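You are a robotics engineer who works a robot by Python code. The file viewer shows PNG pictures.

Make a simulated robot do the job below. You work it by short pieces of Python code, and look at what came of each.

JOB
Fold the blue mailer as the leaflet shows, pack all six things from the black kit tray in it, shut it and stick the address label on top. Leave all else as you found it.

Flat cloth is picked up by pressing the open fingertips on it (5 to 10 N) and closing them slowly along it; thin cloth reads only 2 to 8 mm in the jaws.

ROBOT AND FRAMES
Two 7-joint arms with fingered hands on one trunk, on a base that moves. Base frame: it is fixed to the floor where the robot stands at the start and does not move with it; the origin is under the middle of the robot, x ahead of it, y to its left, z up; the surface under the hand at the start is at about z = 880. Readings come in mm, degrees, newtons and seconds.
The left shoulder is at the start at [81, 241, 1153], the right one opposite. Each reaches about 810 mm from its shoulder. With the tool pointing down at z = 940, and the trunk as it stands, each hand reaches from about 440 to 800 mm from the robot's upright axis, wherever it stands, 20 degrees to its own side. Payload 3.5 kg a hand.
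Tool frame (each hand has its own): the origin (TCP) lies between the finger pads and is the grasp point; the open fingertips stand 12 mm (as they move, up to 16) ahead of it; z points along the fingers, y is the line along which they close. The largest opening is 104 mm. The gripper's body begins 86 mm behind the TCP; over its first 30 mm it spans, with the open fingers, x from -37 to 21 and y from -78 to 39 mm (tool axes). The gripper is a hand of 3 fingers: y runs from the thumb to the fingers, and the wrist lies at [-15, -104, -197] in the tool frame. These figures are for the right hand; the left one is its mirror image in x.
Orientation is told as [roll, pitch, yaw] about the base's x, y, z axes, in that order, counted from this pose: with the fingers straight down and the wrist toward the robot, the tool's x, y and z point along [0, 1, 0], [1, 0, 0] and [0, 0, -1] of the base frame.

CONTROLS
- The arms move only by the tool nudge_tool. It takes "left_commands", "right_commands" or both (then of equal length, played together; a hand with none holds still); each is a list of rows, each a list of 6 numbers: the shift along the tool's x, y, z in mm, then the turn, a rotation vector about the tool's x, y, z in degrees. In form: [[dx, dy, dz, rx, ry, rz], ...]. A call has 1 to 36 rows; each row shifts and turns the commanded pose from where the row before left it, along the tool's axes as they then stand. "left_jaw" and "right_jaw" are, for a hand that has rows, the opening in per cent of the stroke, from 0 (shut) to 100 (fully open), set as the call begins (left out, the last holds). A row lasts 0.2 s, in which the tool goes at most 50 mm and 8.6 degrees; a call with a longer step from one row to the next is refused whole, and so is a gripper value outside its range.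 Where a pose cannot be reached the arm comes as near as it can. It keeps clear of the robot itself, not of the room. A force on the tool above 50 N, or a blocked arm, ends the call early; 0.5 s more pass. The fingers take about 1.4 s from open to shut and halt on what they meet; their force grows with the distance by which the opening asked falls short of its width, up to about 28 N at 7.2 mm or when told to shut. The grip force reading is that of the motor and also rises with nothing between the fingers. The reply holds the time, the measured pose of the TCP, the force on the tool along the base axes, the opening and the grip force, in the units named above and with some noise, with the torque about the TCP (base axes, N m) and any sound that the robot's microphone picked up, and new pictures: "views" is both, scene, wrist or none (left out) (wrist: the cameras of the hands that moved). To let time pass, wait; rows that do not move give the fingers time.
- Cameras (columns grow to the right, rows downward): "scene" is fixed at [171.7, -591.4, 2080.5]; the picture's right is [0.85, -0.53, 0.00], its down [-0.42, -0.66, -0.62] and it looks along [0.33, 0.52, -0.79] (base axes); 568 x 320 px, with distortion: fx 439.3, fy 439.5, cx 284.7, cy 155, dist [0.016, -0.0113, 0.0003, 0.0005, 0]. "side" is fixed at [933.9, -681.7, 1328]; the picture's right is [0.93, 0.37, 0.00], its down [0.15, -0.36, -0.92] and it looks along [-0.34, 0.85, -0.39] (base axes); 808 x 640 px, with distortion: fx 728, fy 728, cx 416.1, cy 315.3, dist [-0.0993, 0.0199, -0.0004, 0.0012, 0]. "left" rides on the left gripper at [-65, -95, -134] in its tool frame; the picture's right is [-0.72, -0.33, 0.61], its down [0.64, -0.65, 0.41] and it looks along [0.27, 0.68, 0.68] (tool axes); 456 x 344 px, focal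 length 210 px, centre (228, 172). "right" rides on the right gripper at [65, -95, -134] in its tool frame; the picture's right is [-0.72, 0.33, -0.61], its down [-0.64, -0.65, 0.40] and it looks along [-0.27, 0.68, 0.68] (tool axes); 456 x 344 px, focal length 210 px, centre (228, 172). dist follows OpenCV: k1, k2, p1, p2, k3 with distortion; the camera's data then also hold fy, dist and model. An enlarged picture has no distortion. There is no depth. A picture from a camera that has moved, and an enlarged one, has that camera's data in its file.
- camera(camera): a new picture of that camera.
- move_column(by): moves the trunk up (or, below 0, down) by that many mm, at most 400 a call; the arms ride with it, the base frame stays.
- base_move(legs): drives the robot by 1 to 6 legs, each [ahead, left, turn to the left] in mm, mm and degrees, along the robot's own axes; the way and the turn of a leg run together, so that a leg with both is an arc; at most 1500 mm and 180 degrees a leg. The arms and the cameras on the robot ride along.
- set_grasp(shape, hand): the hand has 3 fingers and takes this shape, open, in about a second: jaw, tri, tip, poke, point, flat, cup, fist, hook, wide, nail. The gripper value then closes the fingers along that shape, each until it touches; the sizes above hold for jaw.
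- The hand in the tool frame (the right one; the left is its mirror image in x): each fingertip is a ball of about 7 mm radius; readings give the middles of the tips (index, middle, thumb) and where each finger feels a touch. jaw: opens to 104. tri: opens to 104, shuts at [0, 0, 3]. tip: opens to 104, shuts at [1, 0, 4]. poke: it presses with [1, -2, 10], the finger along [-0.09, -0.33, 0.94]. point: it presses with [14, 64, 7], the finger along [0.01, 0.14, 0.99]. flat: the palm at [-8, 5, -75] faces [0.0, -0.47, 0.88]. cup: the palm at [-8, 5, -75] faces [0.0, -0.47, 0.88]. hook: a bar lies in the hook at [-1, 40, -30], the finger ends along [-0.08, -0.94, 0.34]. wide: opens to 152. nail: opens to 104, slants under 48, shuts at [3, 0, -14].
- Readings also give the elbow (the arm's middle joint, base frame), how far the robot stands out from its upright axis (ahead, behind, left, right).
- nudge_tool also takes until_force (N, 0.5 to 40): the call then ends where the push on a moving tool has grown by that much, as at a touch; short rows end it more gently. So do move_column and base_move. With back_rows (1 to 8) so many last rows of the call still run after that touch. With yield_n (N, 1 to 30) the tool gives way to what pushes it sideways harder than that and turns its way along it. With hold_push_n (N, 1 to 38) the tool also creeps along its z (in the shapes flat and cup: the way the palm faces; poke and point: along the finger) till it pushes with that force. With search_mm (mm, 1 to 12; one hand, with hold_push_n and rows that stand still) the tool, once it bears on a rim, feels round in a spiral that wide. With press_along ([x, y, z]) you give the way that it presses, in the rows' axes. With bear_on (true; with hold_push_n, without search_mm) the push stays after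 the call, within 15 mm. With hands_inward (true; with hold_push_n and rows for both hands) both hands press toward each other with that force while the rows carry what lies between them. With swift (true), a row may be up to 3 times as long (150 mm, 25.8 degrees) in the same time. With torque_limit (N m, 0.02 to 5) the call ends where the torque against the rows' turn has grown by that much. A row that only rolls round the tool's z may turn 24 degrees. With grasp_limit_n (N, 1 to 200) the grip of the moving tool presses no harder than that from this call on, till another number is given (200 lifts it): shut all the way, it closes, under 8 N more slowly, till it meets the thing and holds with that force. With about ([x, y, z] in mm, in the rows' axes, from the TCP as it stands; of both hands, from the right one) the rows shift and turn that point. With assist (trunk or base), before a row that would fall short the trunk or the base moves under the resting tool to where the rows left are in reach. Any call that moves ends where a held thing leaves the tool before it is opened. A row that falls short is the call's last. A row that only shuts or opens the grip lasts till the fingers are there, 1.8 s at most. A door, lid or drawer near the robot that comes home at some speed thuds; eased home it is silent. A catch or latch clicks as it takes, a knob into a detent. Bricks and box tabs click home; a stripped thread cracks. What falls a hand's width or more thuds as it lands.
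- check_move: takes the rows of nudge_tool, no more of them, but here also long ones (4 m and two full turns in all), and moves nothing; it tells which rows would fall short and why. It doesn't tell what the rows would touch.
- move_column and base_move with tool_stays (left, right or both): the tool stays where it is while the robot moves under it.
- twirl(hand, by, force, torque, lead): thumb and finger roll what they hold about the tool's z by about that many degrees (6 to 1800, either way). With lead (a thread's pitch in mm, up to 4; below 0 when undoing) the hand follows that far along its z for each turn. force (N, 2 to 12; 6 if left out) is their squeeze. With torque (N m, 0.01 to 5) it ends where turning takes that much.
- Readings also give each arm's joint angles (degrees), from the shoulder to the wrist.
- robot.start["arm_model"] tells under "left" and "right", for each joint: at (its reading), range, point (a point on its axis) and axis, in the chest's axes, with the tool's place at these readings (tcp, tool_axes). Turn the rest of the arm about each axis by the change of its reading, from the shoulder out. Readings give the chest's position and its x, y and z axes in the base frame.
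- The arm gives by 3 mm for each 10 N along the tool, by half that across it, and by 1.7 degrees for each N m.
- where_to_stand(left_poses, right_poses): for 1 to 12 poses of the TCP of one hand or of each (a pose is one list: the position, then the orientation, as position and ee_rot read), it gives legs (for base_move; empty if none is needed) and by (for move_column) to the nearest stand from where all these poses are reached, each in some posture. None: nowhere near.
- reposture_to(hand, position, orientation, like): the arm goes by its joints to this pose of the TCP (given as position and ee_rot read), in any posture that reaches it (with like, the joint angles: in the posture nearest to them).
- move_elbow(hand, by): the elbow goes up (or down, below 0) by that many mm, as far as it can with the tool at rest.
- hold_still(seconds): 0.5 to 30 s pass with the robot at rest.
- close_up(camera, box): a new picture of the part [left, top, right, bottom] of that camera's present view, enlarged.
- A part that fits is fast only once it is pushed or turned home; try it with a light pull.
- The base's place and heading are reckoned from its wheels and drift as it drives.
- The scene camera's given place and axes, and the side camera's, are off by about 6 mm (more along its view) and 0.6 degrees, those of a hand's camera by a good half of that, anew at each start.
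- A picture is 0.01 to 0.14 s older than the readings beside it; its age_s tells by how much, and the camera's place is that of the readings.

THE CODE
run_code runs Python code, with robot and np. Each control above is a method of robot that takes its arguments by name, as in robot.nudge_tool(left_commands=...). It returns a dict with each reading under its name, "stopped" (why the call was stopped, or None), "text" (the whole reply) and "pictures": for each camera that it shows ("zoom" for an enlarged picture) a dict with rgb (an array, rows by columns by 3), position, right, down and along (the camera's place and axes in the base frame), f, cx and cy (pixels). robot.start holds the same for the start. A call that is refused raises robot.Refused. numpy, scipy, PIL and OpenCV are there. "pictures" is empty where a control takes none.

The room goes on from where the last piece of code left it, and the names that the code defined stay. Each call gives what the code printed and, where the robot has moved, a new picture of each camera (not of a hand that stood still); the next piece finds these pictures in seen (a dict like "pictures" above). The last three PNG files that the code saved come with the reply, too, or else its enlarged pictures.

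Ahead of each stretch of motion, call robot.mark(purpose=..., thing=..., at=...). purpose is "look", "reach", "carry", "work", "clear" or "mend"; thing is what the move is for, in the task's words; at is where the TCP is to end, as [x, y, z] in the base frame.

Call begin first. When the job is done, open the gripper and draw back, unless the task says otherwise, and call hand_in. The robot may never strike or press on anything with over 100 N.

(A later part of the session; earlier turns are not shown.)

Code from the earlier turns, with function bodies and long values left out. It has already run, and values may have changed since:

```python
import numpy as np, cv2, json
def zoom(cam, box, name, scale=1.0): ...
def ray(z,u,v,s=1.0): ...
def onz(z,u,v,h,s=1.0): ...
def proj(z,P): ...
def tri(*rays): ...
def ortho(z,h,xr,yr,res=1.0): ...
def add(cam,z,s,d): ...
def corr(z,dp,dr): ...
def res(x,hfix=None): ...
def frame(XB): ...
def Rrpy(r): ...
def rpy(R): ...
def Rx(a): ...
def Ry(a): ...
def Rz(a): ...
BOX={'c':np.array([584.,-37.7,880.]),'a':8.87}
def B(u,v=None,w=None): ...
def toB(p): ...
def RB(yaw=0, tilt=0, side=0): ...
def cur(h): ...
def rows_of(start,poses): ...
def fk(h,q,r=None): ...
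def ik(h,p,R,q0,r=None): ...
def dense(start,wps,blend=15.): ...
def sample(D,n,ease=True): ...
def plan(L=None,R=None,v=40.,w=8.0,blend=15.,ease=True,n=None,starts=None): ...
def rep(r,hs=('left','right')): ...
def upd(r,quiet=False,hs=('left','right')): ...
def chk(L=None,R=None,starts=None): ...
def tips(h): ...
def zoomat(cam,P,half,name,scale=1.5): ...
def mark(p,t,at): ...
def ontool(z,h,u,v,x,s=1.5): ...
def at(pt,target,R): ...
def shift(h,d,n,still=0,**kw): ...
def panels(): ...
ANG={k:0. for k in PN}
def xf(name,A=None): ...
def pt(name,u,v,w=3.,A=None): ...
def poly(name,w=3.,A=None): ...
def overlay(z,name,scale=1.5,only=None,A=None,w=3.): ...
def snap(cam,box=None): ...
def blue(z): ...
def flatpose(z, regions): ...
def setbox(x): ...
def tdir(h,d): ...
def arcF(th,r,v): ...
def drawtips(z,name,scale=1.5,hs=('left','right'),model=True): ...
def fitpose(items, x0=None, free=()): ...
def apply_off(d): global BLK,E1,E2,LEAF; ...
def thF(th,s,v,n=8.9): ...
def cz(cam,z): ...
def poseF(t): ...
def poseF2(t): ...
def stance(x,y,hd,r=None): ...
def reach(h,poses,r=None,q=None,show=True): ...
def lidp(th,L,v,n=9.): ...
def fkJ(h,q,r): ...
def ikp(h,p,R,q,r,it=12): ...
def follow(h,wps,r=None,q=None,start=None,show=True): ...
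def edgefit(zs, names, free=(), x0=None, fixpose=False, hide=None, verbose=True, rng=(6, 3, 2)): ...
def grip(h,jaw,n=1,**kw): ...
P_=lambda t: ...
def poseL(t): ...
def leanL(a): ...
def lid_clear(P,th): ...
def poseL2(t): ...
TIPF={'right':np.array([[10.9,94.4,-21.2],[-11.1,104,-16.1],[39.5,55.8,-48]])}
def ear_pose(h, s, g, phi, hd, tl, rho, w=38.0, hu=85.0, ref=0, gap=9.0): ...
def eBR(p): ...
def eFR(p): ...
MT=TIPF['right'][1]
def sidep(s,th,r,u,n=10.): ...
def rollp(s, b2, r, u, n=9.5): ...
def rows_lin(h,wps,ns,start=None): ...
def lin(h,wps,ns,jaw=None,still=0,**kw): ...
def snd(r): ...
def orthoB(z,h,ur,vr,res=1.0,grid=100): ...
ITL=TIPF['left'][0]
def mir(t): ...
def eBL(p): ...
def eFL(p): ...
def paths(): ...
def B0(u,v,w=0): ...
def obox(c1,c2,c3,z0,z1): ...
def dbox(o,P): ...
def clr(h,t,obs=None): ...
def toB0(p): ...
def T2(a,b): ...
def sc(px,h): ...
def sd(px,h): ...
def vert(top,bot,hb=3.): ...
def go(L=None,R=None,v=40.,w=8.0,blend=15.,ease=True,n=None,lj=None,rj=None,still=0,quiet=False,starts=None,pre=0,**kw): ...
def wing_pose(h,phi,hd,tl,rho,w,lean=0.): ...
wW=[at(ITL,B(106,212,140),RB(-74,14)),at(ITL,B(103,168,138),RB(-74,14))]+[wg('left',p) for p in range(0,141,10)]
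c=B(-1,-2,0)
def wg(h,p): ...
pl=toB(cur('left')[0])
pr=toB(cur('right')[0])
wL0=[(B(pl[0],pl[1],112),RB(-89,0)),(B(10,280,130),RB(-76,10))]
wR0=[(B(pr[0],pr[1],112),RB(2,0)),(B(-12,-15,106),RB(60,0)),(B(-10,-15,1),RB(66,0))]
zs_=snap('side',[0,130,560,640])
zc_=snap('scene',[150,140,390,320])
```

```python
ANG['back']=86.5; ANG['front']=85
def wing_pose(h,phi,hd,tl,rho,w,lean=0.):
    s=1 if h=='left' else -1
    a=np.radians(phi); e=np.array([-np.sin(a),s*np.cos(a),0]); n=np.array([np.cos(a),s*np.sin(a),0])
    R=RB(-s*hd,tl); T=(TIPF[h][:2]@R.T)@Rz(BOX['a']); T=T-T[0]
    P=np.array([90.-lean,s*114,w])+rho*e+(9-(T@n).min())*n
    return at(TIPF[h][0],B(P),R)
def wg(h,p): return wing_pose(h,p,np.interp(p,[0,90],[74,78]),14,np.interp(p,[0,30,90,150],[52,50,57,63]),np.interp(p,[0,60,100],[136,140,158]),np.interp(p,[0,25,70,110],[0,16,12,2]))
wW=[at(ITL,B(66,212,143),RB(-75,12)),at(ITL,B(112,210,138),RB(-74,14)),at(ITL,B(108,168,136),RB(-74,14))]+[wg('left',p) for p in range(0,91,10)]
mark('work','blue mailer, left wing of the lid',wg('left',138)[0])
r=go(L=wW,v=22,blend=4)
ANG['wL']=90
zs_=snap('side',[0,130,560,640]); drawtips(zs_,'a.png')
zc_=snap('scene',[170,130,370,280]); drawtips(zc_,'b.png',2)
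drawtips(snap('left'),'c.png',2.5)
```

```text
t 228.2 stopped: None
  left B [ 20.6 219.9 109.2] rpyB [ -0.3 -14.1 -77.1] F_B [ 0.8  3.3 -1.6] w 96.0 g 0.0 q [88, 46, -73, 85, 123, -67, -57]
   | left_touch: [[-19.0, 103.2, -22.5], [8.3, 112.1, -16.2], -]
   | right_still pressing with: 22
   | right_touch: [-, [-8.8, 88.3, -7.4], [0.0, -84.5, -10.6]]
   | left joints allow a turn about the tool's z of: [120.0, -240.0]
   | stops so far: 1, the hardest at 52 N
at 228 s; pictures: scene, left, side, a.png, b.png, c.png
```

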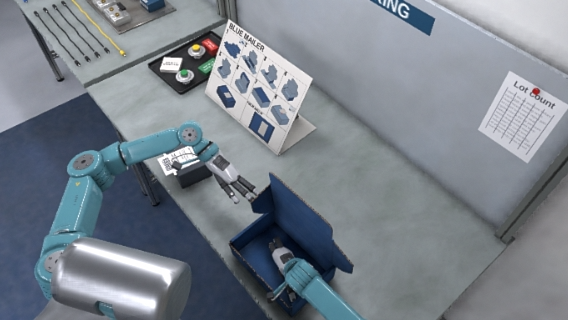

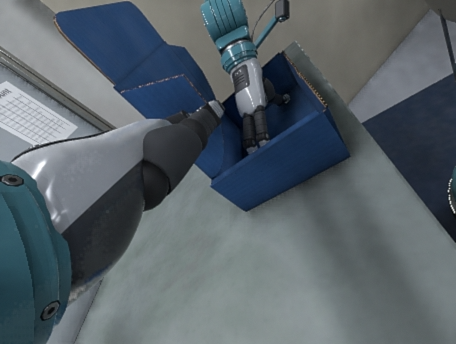

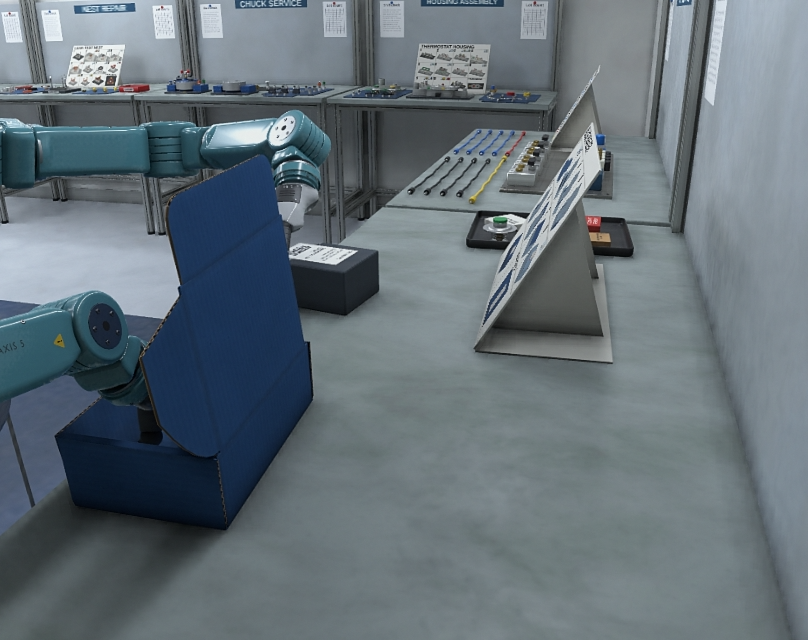

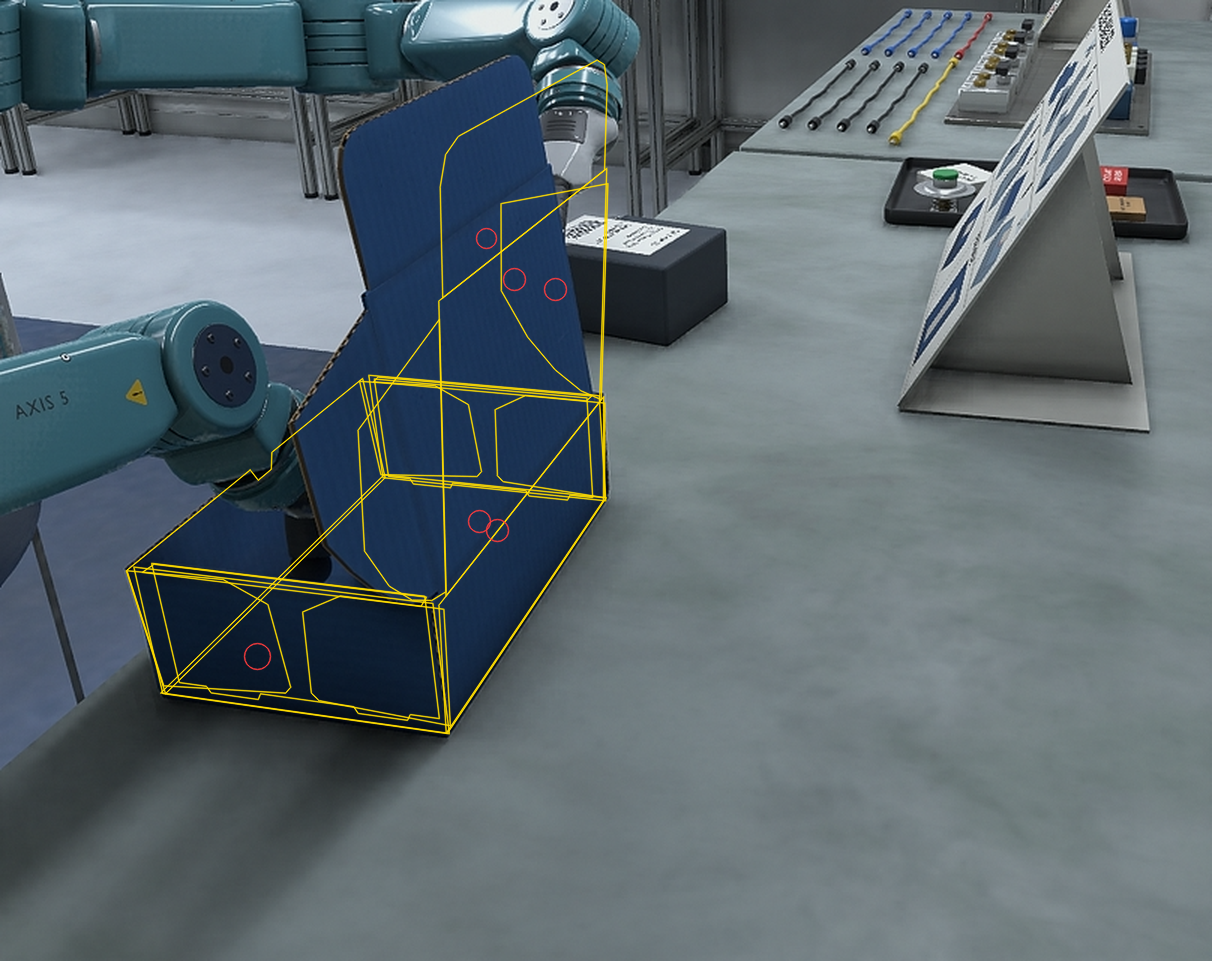

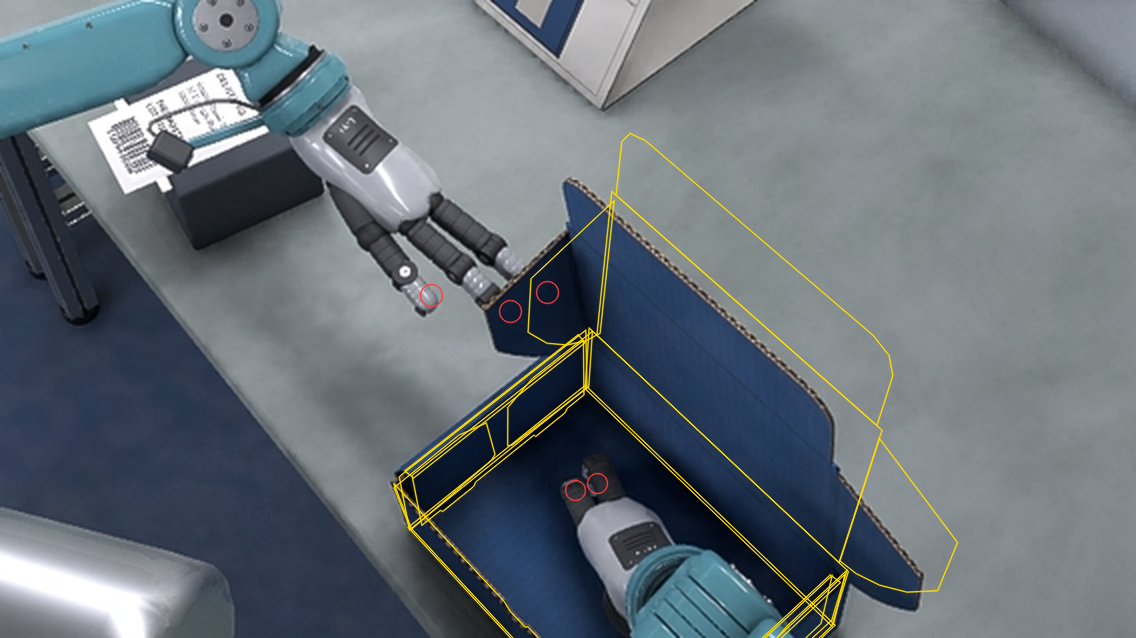

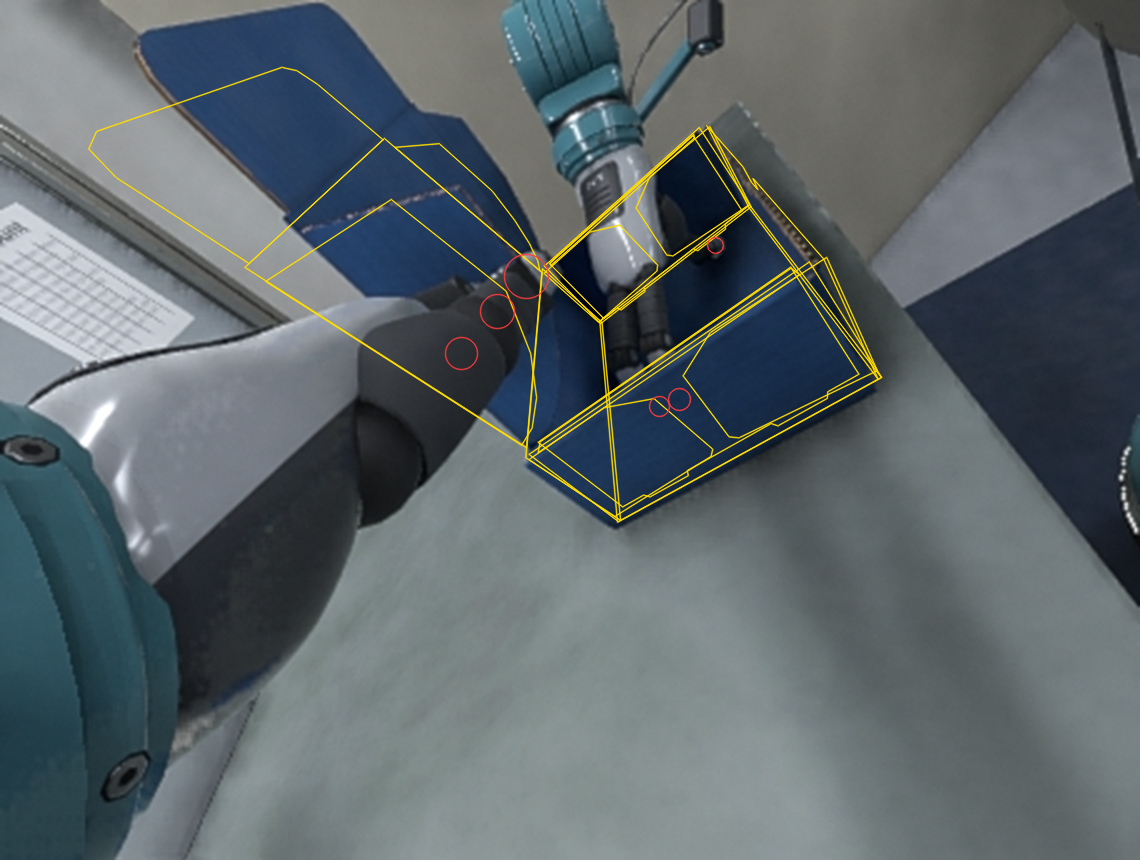

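```python
r=go(L=[wg('left',p) for p in (100,110,120,130,138)],v=16,blend=3,still=1)
ANG['wL']=135
zs_=snap('side',[0,130,560,640]); drawtips(zs_,'a.png')
zc_=snap('scene',[200,140,360,260]); drawtips(zc_,'b.png',2)
drawtips(snap('left'),'c.png',2.5)
```

```text
t 229.7 stopped: None
  left B [ 13.3 174.7 116.4] rpyB [  0.5 -14.4 -78.9] F_B [-1.3  2.1 -0.1] w 0.0 g 0.1 q [90, 44, -75, 90, 121, -62, -52]
   | left_touch: [-, [12.9, 117.2, -21.8], -]
   | right_still pressing with: 22
   | right_touch: [-, [-9.2, 88.6, -7.0], [0.2, -84.3, -10.2]]
   | left joints allow a turn about the tool's z of: [130.0, -230.0]
   | stops so far: 1, the hardest at 52 N
at 230 s; pictures: scene, left, side, a.png, b.png, c.png
```

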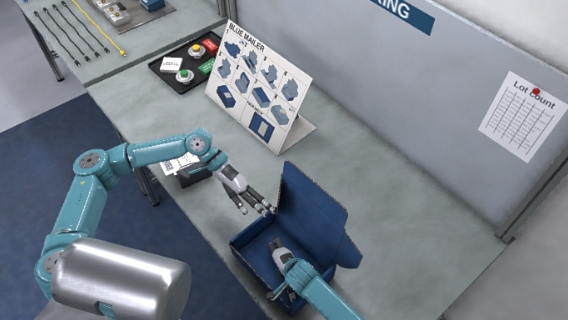

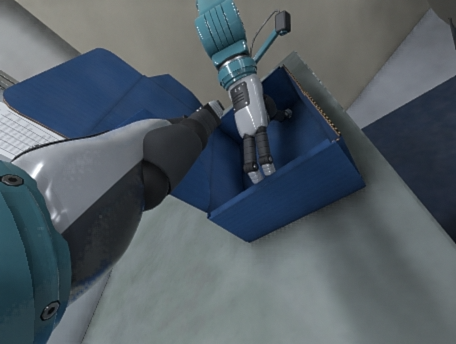

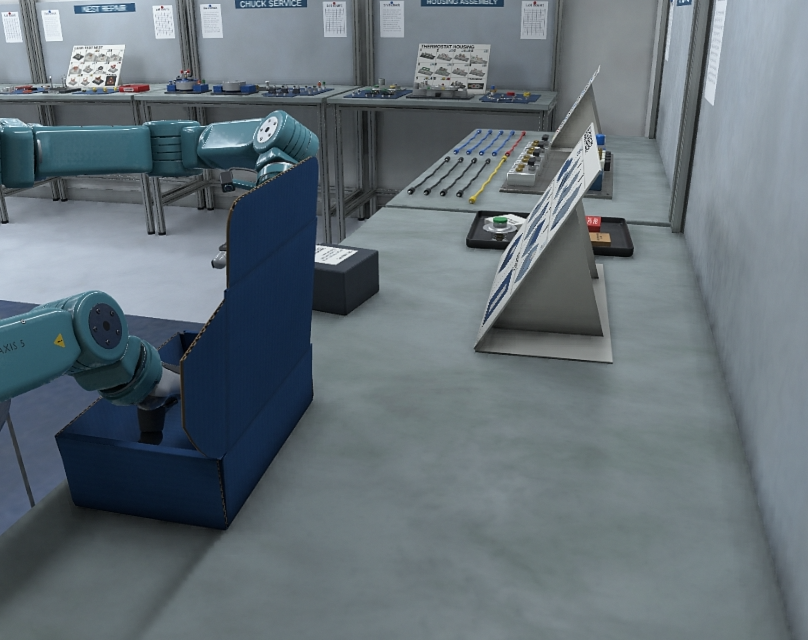

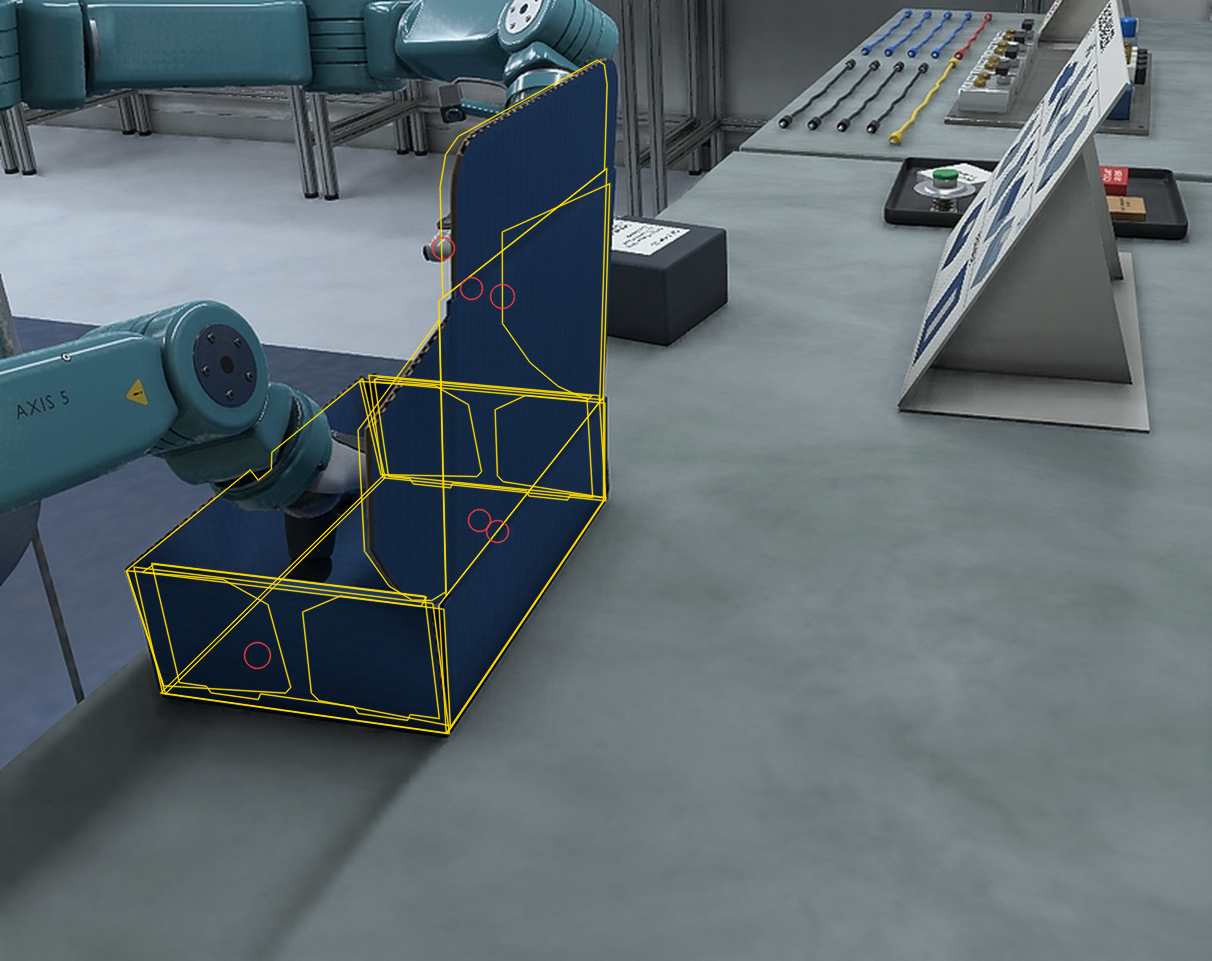

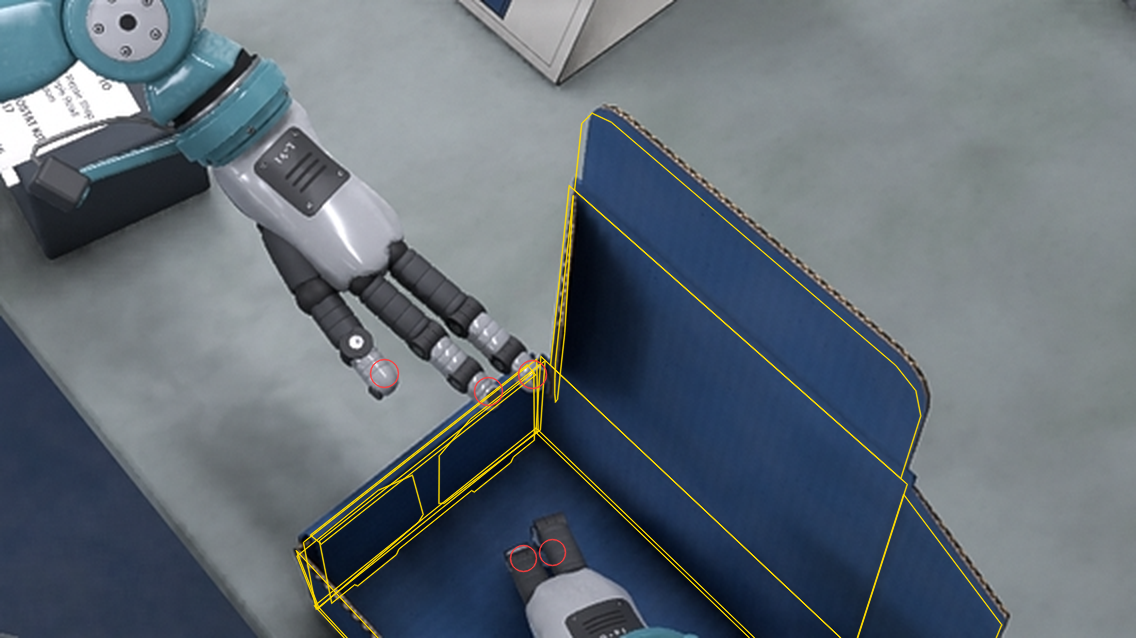

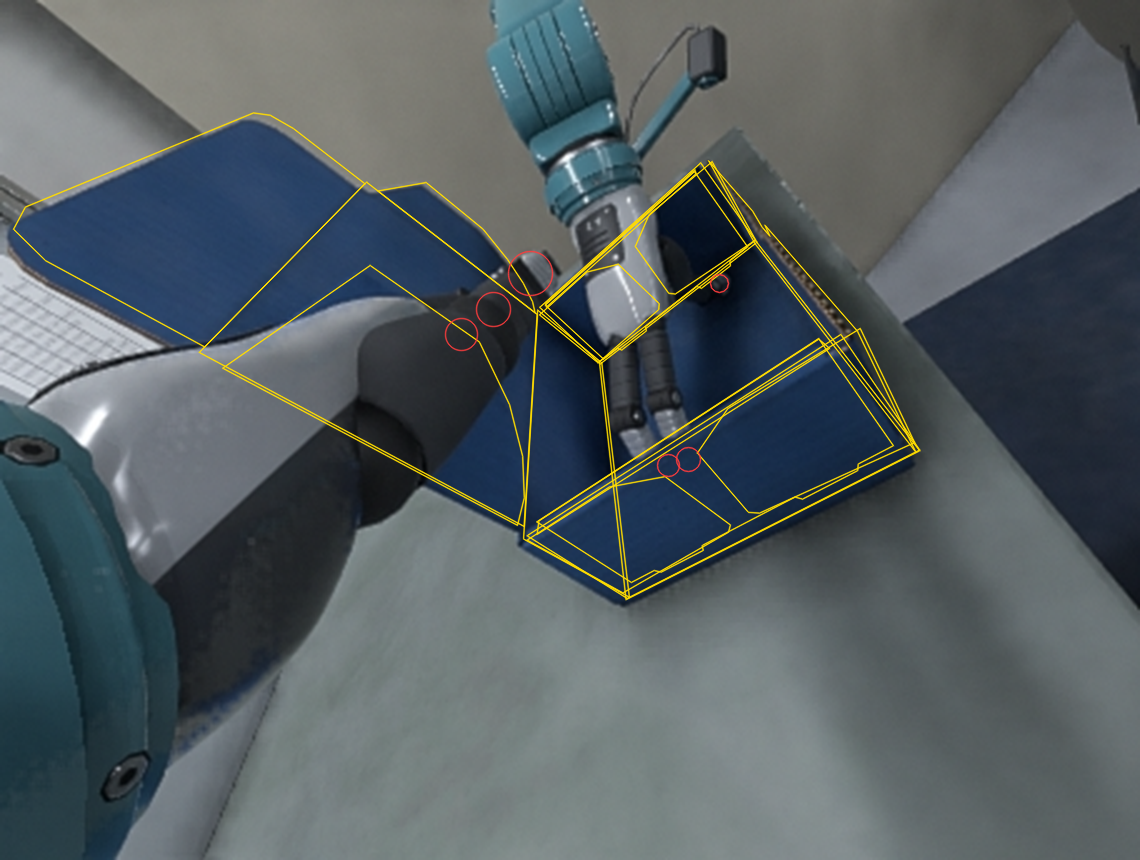

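```python
wb=[wg('left',147),wg('left',125),wg('left',100),at(ITL,B(5,160,160),RB(-76,12))]
mark('work','blue mailer, left wing of the lid',wb[0][0])
r=go(L=wb[:1],v=8,quiet=True)
mark('clear','blue mailer, left wing of the lid',wb[-1][0])
r=go(L=wb[1:],v=24,blend=4)
ANG['wL']=88
zc_=snap('scene',[220,150,340,240]); drawtips(zc_,'b.png',2)
zl_=snap('left'); drawtips(zl_,'c.png',2.5)
```

```text
t 232.9 stopped: None
  left B [ -4.8 246.8 118.7] rpyB [ -0.4 -11.7 -75.9] F_B [-0.4  0.2 -0.2] w 0.0 g 0.1 q [90, 53, -74, 90, 123, -68, -55]
   | right_still pressing with: 22
   | right_touch: [-, [-9.1, 86.7, -5.7], [-0.2, -84.3, -10.5]]
   | left joints allow a turn about the tool's z of: [120.0, -230.0]
   | stops so far: 1, the hardest at 52 N
at 233 s; pictures: scene, left, side, b.png, c.png
```

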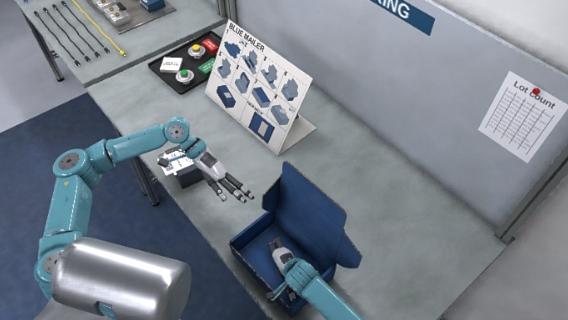

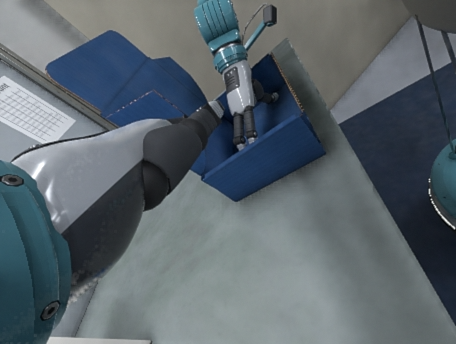

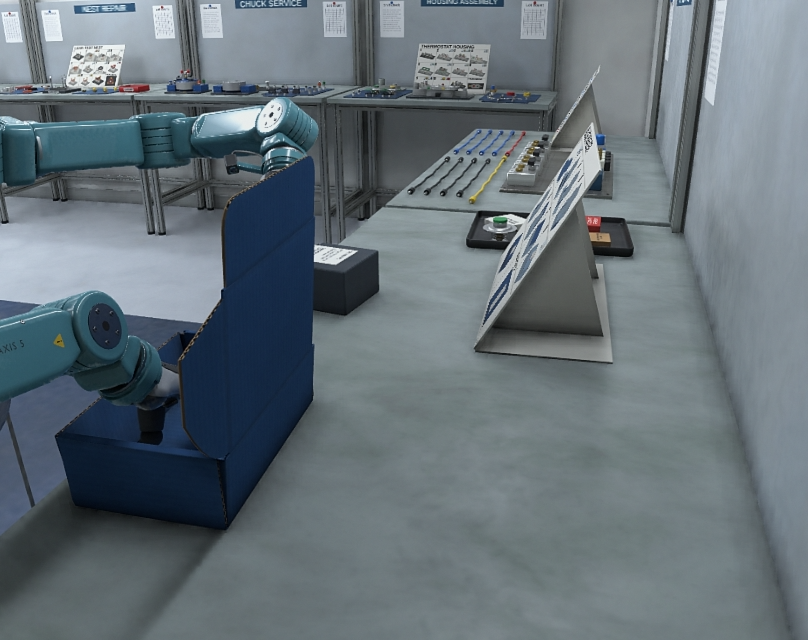

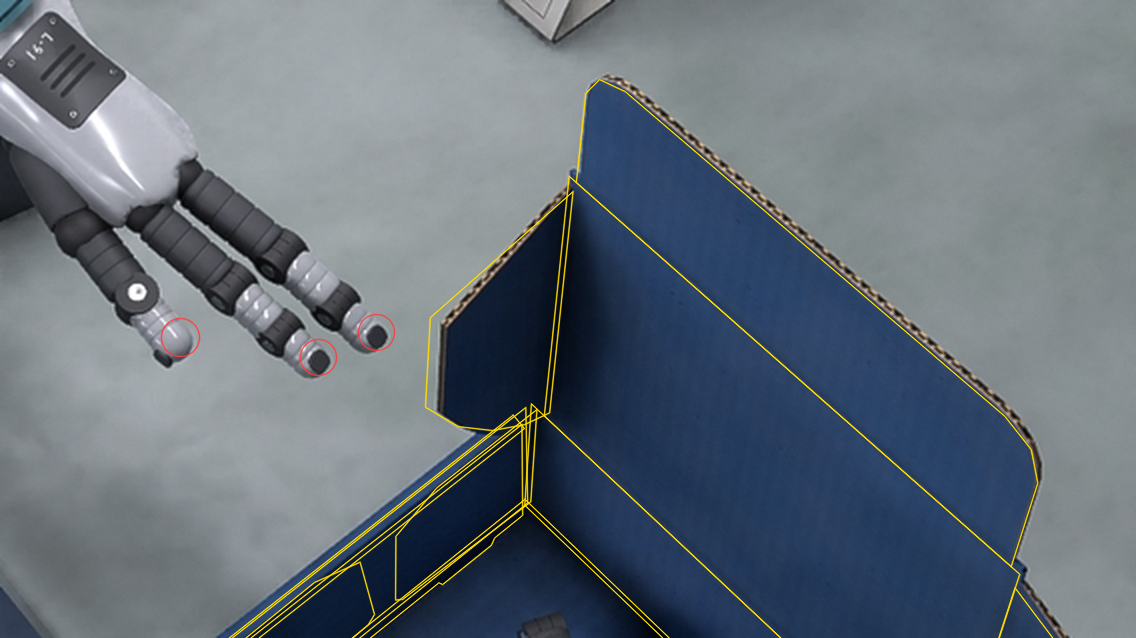

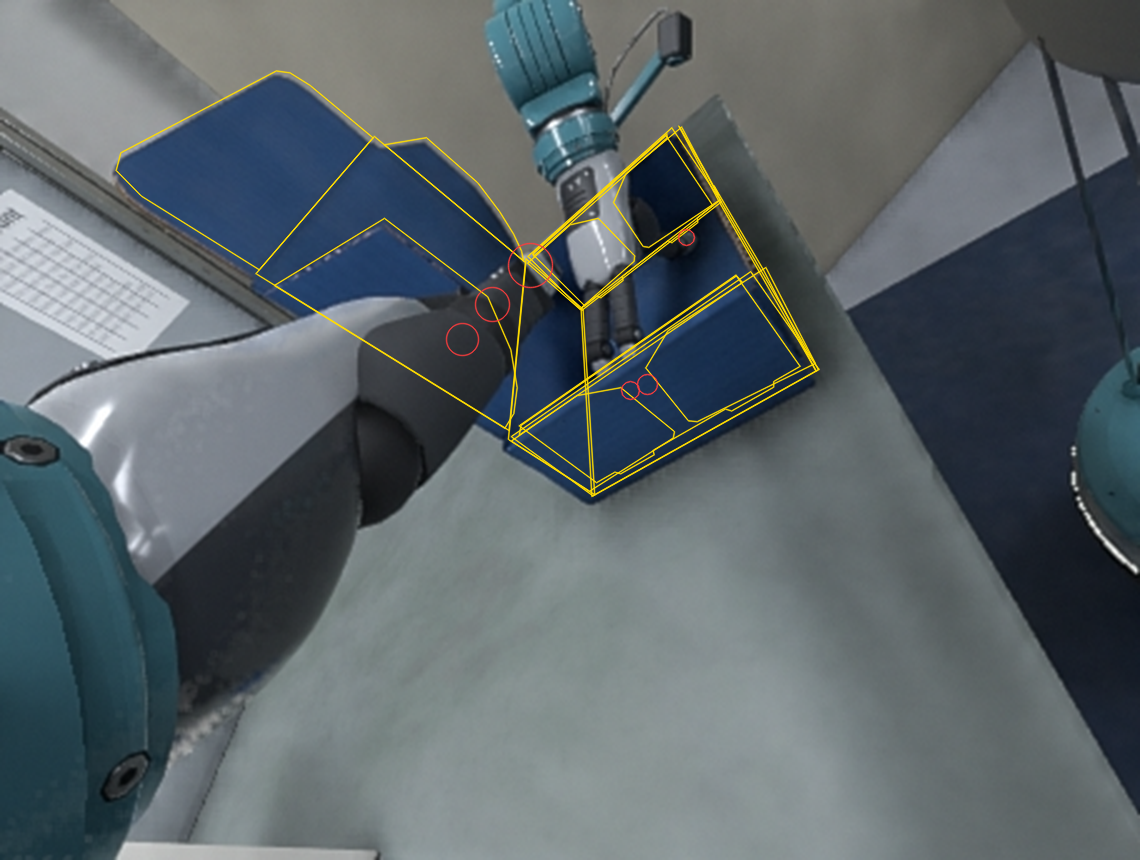

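```python
ANG['wL']=93.5
def go2(L=None,R=None,dl=0,dr=0,v=40.,w=8.0,blend=15.,lj=None,rj=None,still=0,vl=None,vr=None,quiet=False,**kw):
    rows={}
    if L is not None: rows['left']=[[0.]*6]*dl+plan(L,None,vl or v,w,blend)['left']
    if R is not None: rows['right']=[[0.]*6]*dr+plan(None,R,vr or v,w,blend)['right']
    N=max(len(x) for x in rows.values())+still
    for h in rows: rows[h]=rows[h]+[[0.]*6]*(N-len(rows[h]))
    if kw.pop('dry',False): return {h:sum(1 for x in rows[h] if any(x)) for h in rows},N
    for i in range(0,N,36):
        a={h+'_commands':rows[h][i:i+36] for h in rows}
        if lj is not None: a['left_jaw']=lj
        if rj is not None: a['right_jaw']=rj
        r=upd(robot.nudge_tool(**a,**kw),quiet,tuple(rows))
        if quiet and (r['stopped'] or 'heard' in r['text']): rep(r,tuple(rows))
        if r['stopped']: break
    return r
wL=[(B(-45,150,112),RB(-72,2)),(B(-22,16,100),RB(-68,0)),(B(-16,15,1),RB(-68,0))]
wR=[(B(-10,-15,104),RB(66,0)),(B(5,-270,130),RB(76,10))]
follow('left',wL); follow('right',wR)
print(go2(L=wL,R=wR,dl=3,dry=True))
upd(robot.set_grasp(shape='wide',hand='left'),quiet=True)
mark('reach','blue mailer, floor (hold)',wL[-1][0])
r=go2(L=wL,R=wR,dl=3,rj=45,blend=12)
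r=upd(robot.nudge_tool(left_commands=[[0.]*6]*5,hold_push_n=22,bear_on=True),hs=['left'])
zs_=snap('side',[0,130,560,640]); drawtips(zs_,'a.png')
zc_=snap('scene',[150,140,390,320]); drawtips(zc_,'b.png',2)
z3=zoomat('left',B(0,-116,10),70,'c.png',2.5)
```

```text
left [99, 46, -83, 110, 105, -59, -22] err 0.0 margin 34 elbowB [-255.  464.  275.]
   left [102, 22, -88, 102, 92, -55, 1] err 0.0 margin 34 elbowB [-175.  367.  286.]
   left [91, 21, -94, 98, 82, -47, -1] err 0.0 margin 42 elbowB [-175.  361.  231.]
   right [107, 45, -94, 120, 81, -54, 25] err 0.0 margin 24 elbowB [ -88. -392.  305.]
   right [101, 89, -86, 111, 126, -62, -50] err 0.0 margin 20 elbowB [-261. -535.  279.]
({'left': 11, 'right': 11}, 14)
t 238.1 stopped: None
  left B [-14.3  16.8   0.9] rpyB [  0.    0.  -67.8] F_B [ 0.3  0.  -0.3] w 151.8 g 0.1 q [91, 22, -93, 99, 81, -48, -1]
  right B [   5.8 -269.1  123.8] rpyB [ 0.9 -8.6 76. ] F_B [-0.   0.3 -0.3] w 67.4 g 0.0 q [100, 88, -86, 111, 125, -62, -48]
   | left joints allow a turn about the tool's z of: [110.0, -180.0]
   | right joints allow a turn about the tool's z of: [180.0, -150.0]
   | stops so far: 1, the hardest at 52 N
t 239.7 stopped: None
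  left B [-15.3  14.9  -6.5] rpyB [  0.3  -1.2 -67.8] F_B [-2.6  5.2 21.6] w 152.3 g 0.0 q [89, 22, -93, 99, 80, -46, -1]
   | left_mean force: [-1.95, 2.26, 13.64]
   | left_still pressing with: 22
   | left_touch: [-, [8.6, 87.8, -8.4], [0.7, -84.6, -10.9]]
   | right_mean force: [-0.08, -0.12, -0.16]
   | left joints allow a turn about the tool's z of: [110.0, -180.0]
   | stops so far: 1, the hardest at 52 N
at 240 s; pictures: scene, right, left, side, a.png, b.png, c.png
```

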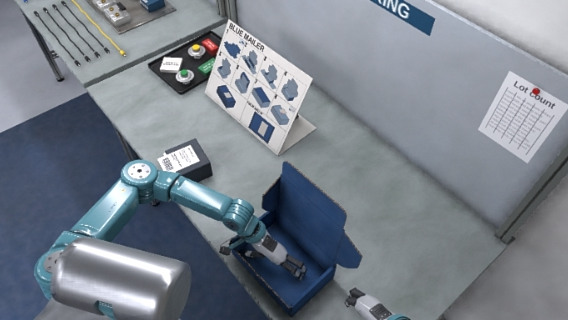

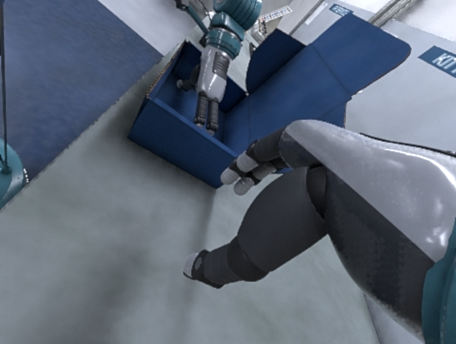

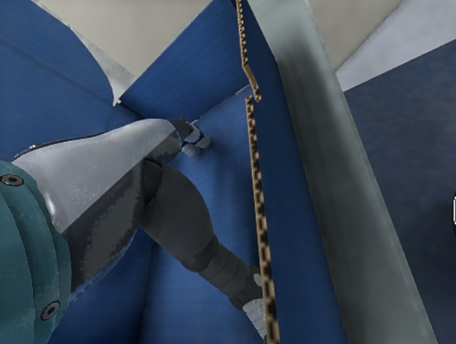

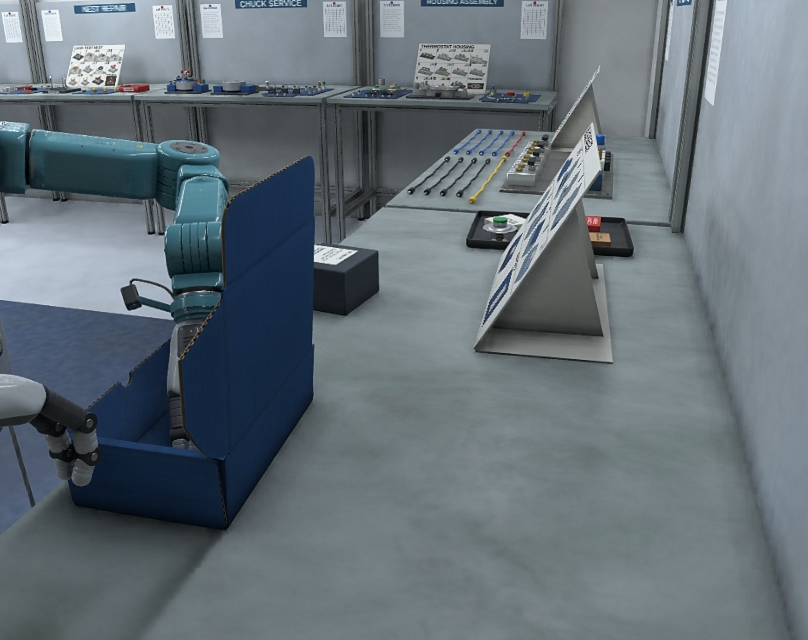

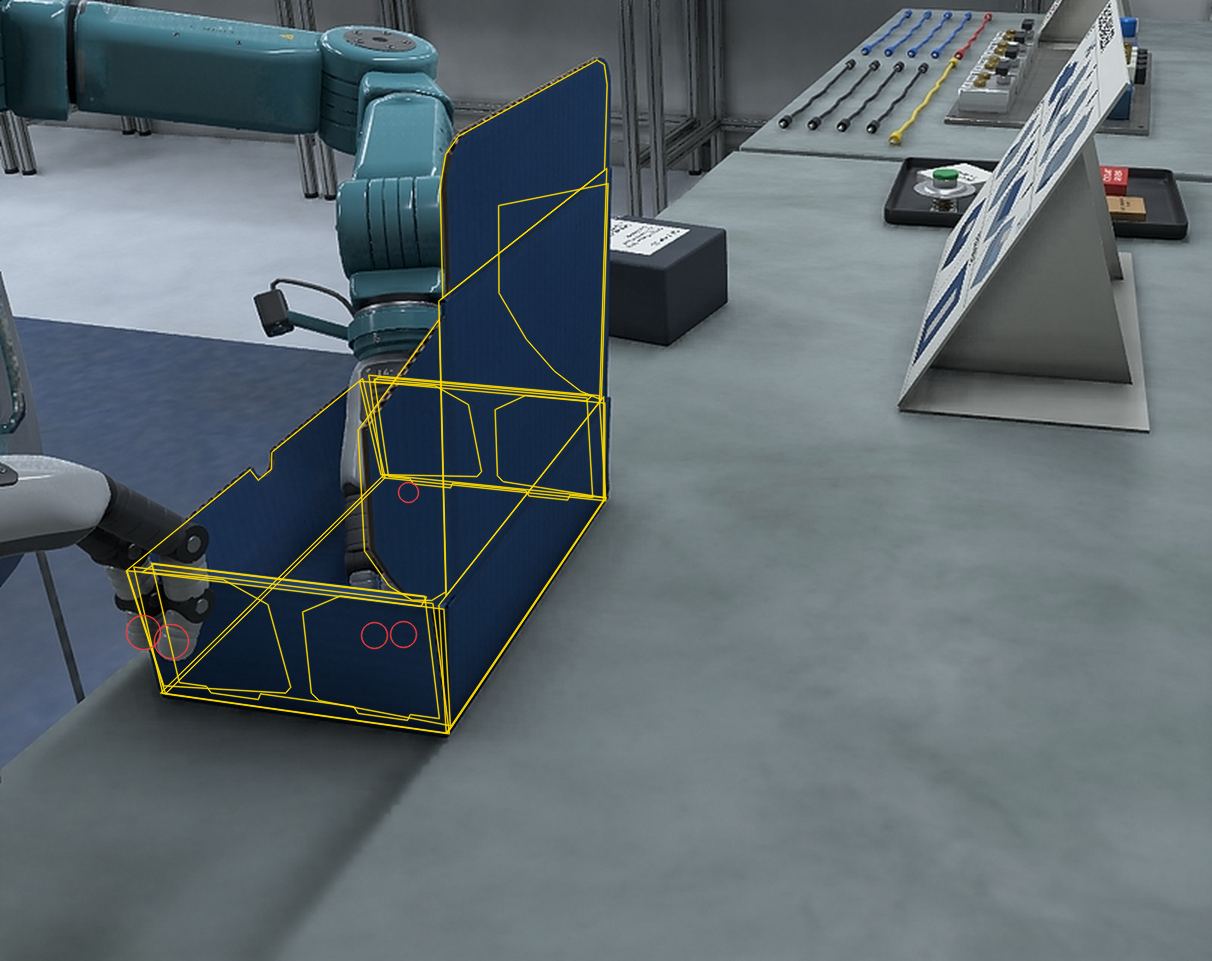

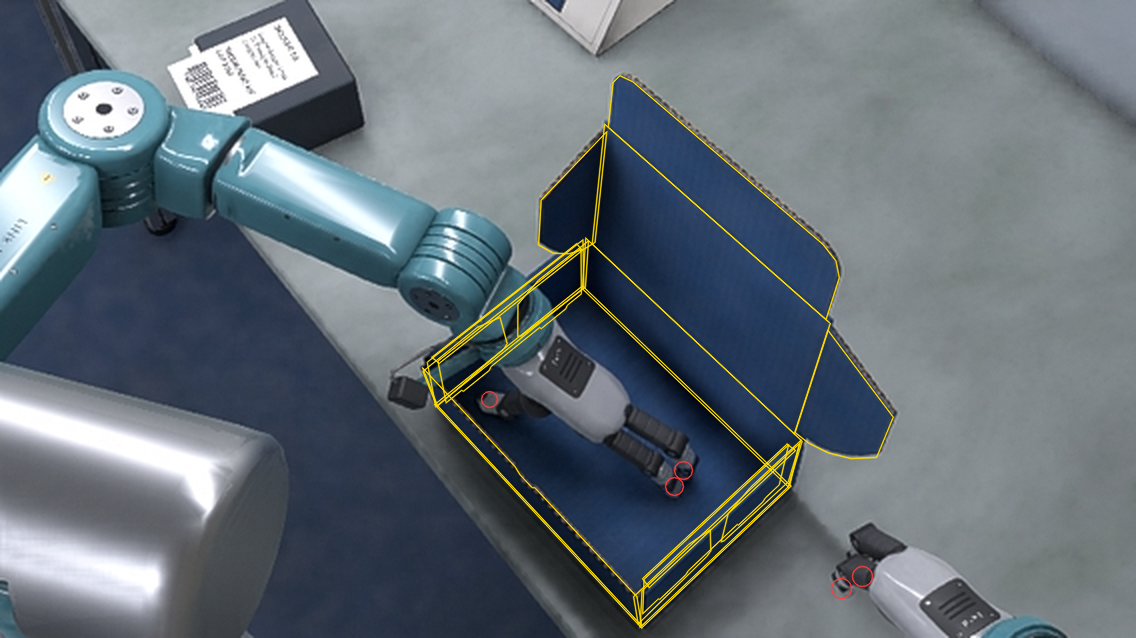

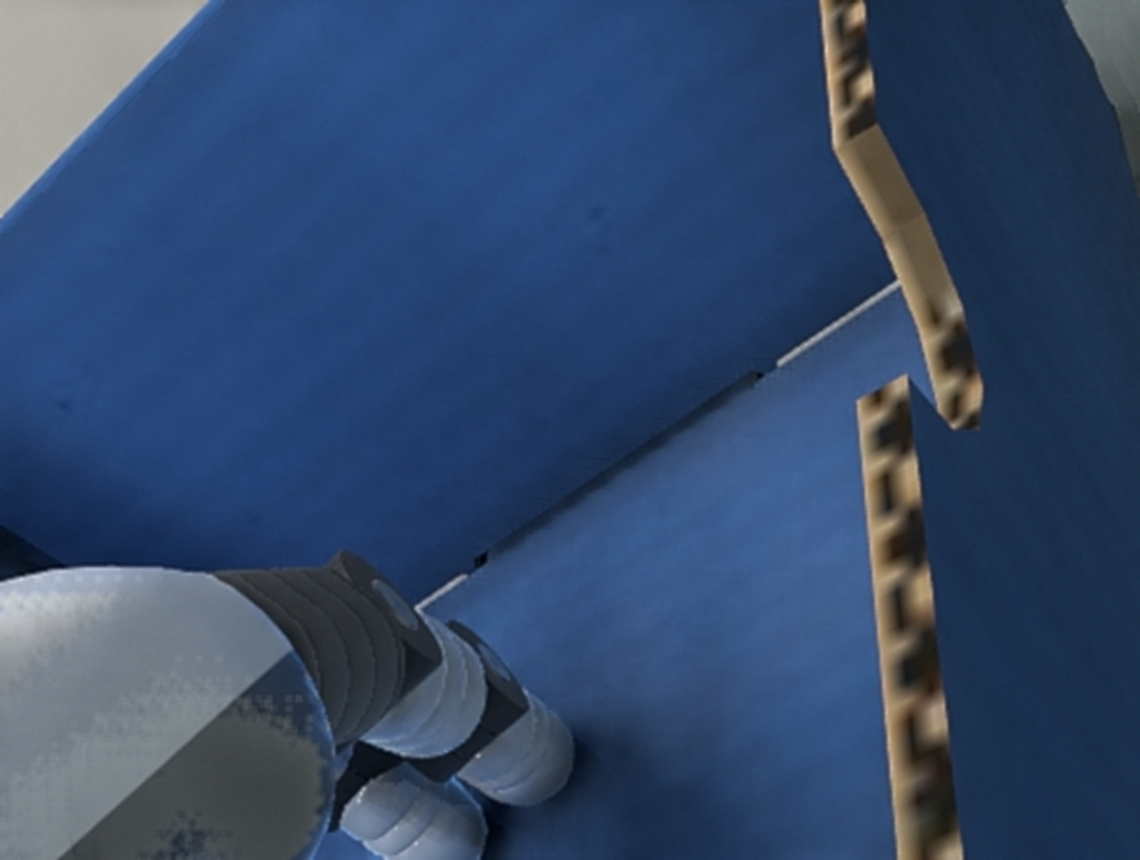

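```python
upd(robot.set_grasp(shape='flat',hand='right'),quiet=True)
t1=at(MT,B(0,-117,101),RB(82,4))
mark('mend','right side wall of the mailer (tabs)',t1[0])
r=go(R=[at(MT,B(4,-122,112),RB(82,4)),t1],v=25,blend=5)
print(np.round(toB(tips('right')),1))
r=shift('right',[0,0,-24],8,until_force=14); snd(r)
print(np.round(toB(tips('right')),1))
zs_=zoomat('side',B(0,-120,70),110,'a.png'); drawtips(zs_,'a.png',model=False)
z3=zoomat('left',B(0,-116,30),90,'c.png',2.5)
```

```text
t 242.7 stopped: None
  right B [ -23.8 -217.2   79.9] rpyB [ 0.3 -4.  82. ] F_B [-0.6 -0.1 -0.2] w 96.0 g 0.1 q [96, 83, -88, 120, 115, -56, -42]
   | left_still pressing with: 22
   | left_touch: [-, [7.6, 88.1, -6.8], [-0.5, -83.0, -11.6]]
   | right joints allow a turn about the tool's z of: [60.0, -170.0]
   | stops so far: 1, the hardest at 52 N
[[ -22.6 -122.2  111.4]
 [   2.2 -115.5  107.1]
 [ -55.7 -159.1  130.2]]
t 245.1 stopped: None
  left B [-15.4  14.4  -6.4] rpyB [  0.5  -1.4 -67.9] F_B [-1.5  3.6 22. ] w 152.0 g 0.0 q [89, 22, -93, 99, 80, -46, -1]
  right B [ -22.3 -216.4   55.4] rpyB [-0.1 -4.7 82. ] F_B [0.4 1.4 4.5] w 0.0 g 0.0 q [93, 83, -89, 120, 114, -52, -45]
   | left_still pressing with: 22
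   | left_touch: [-, [8.3, 88.2, -5.9], [0.1, -83.5, -11.0]]
   | right_touch: [[11.6, 96.9, -19.0], [-11.1, 102.2, -18.6], -]
   | right joints allow a turn about the tool's z of: [60.0, -170.0]
   | stops so far: 1, the hardest at 52 N
SOUND []
[[ -21.  -121.3   87.5]
 [   3.9 -113.1   85.1]
 [ -54.6 -158.8  106.1]]
at 245 s; pictures: scene, right, side, a.png, c.png
```

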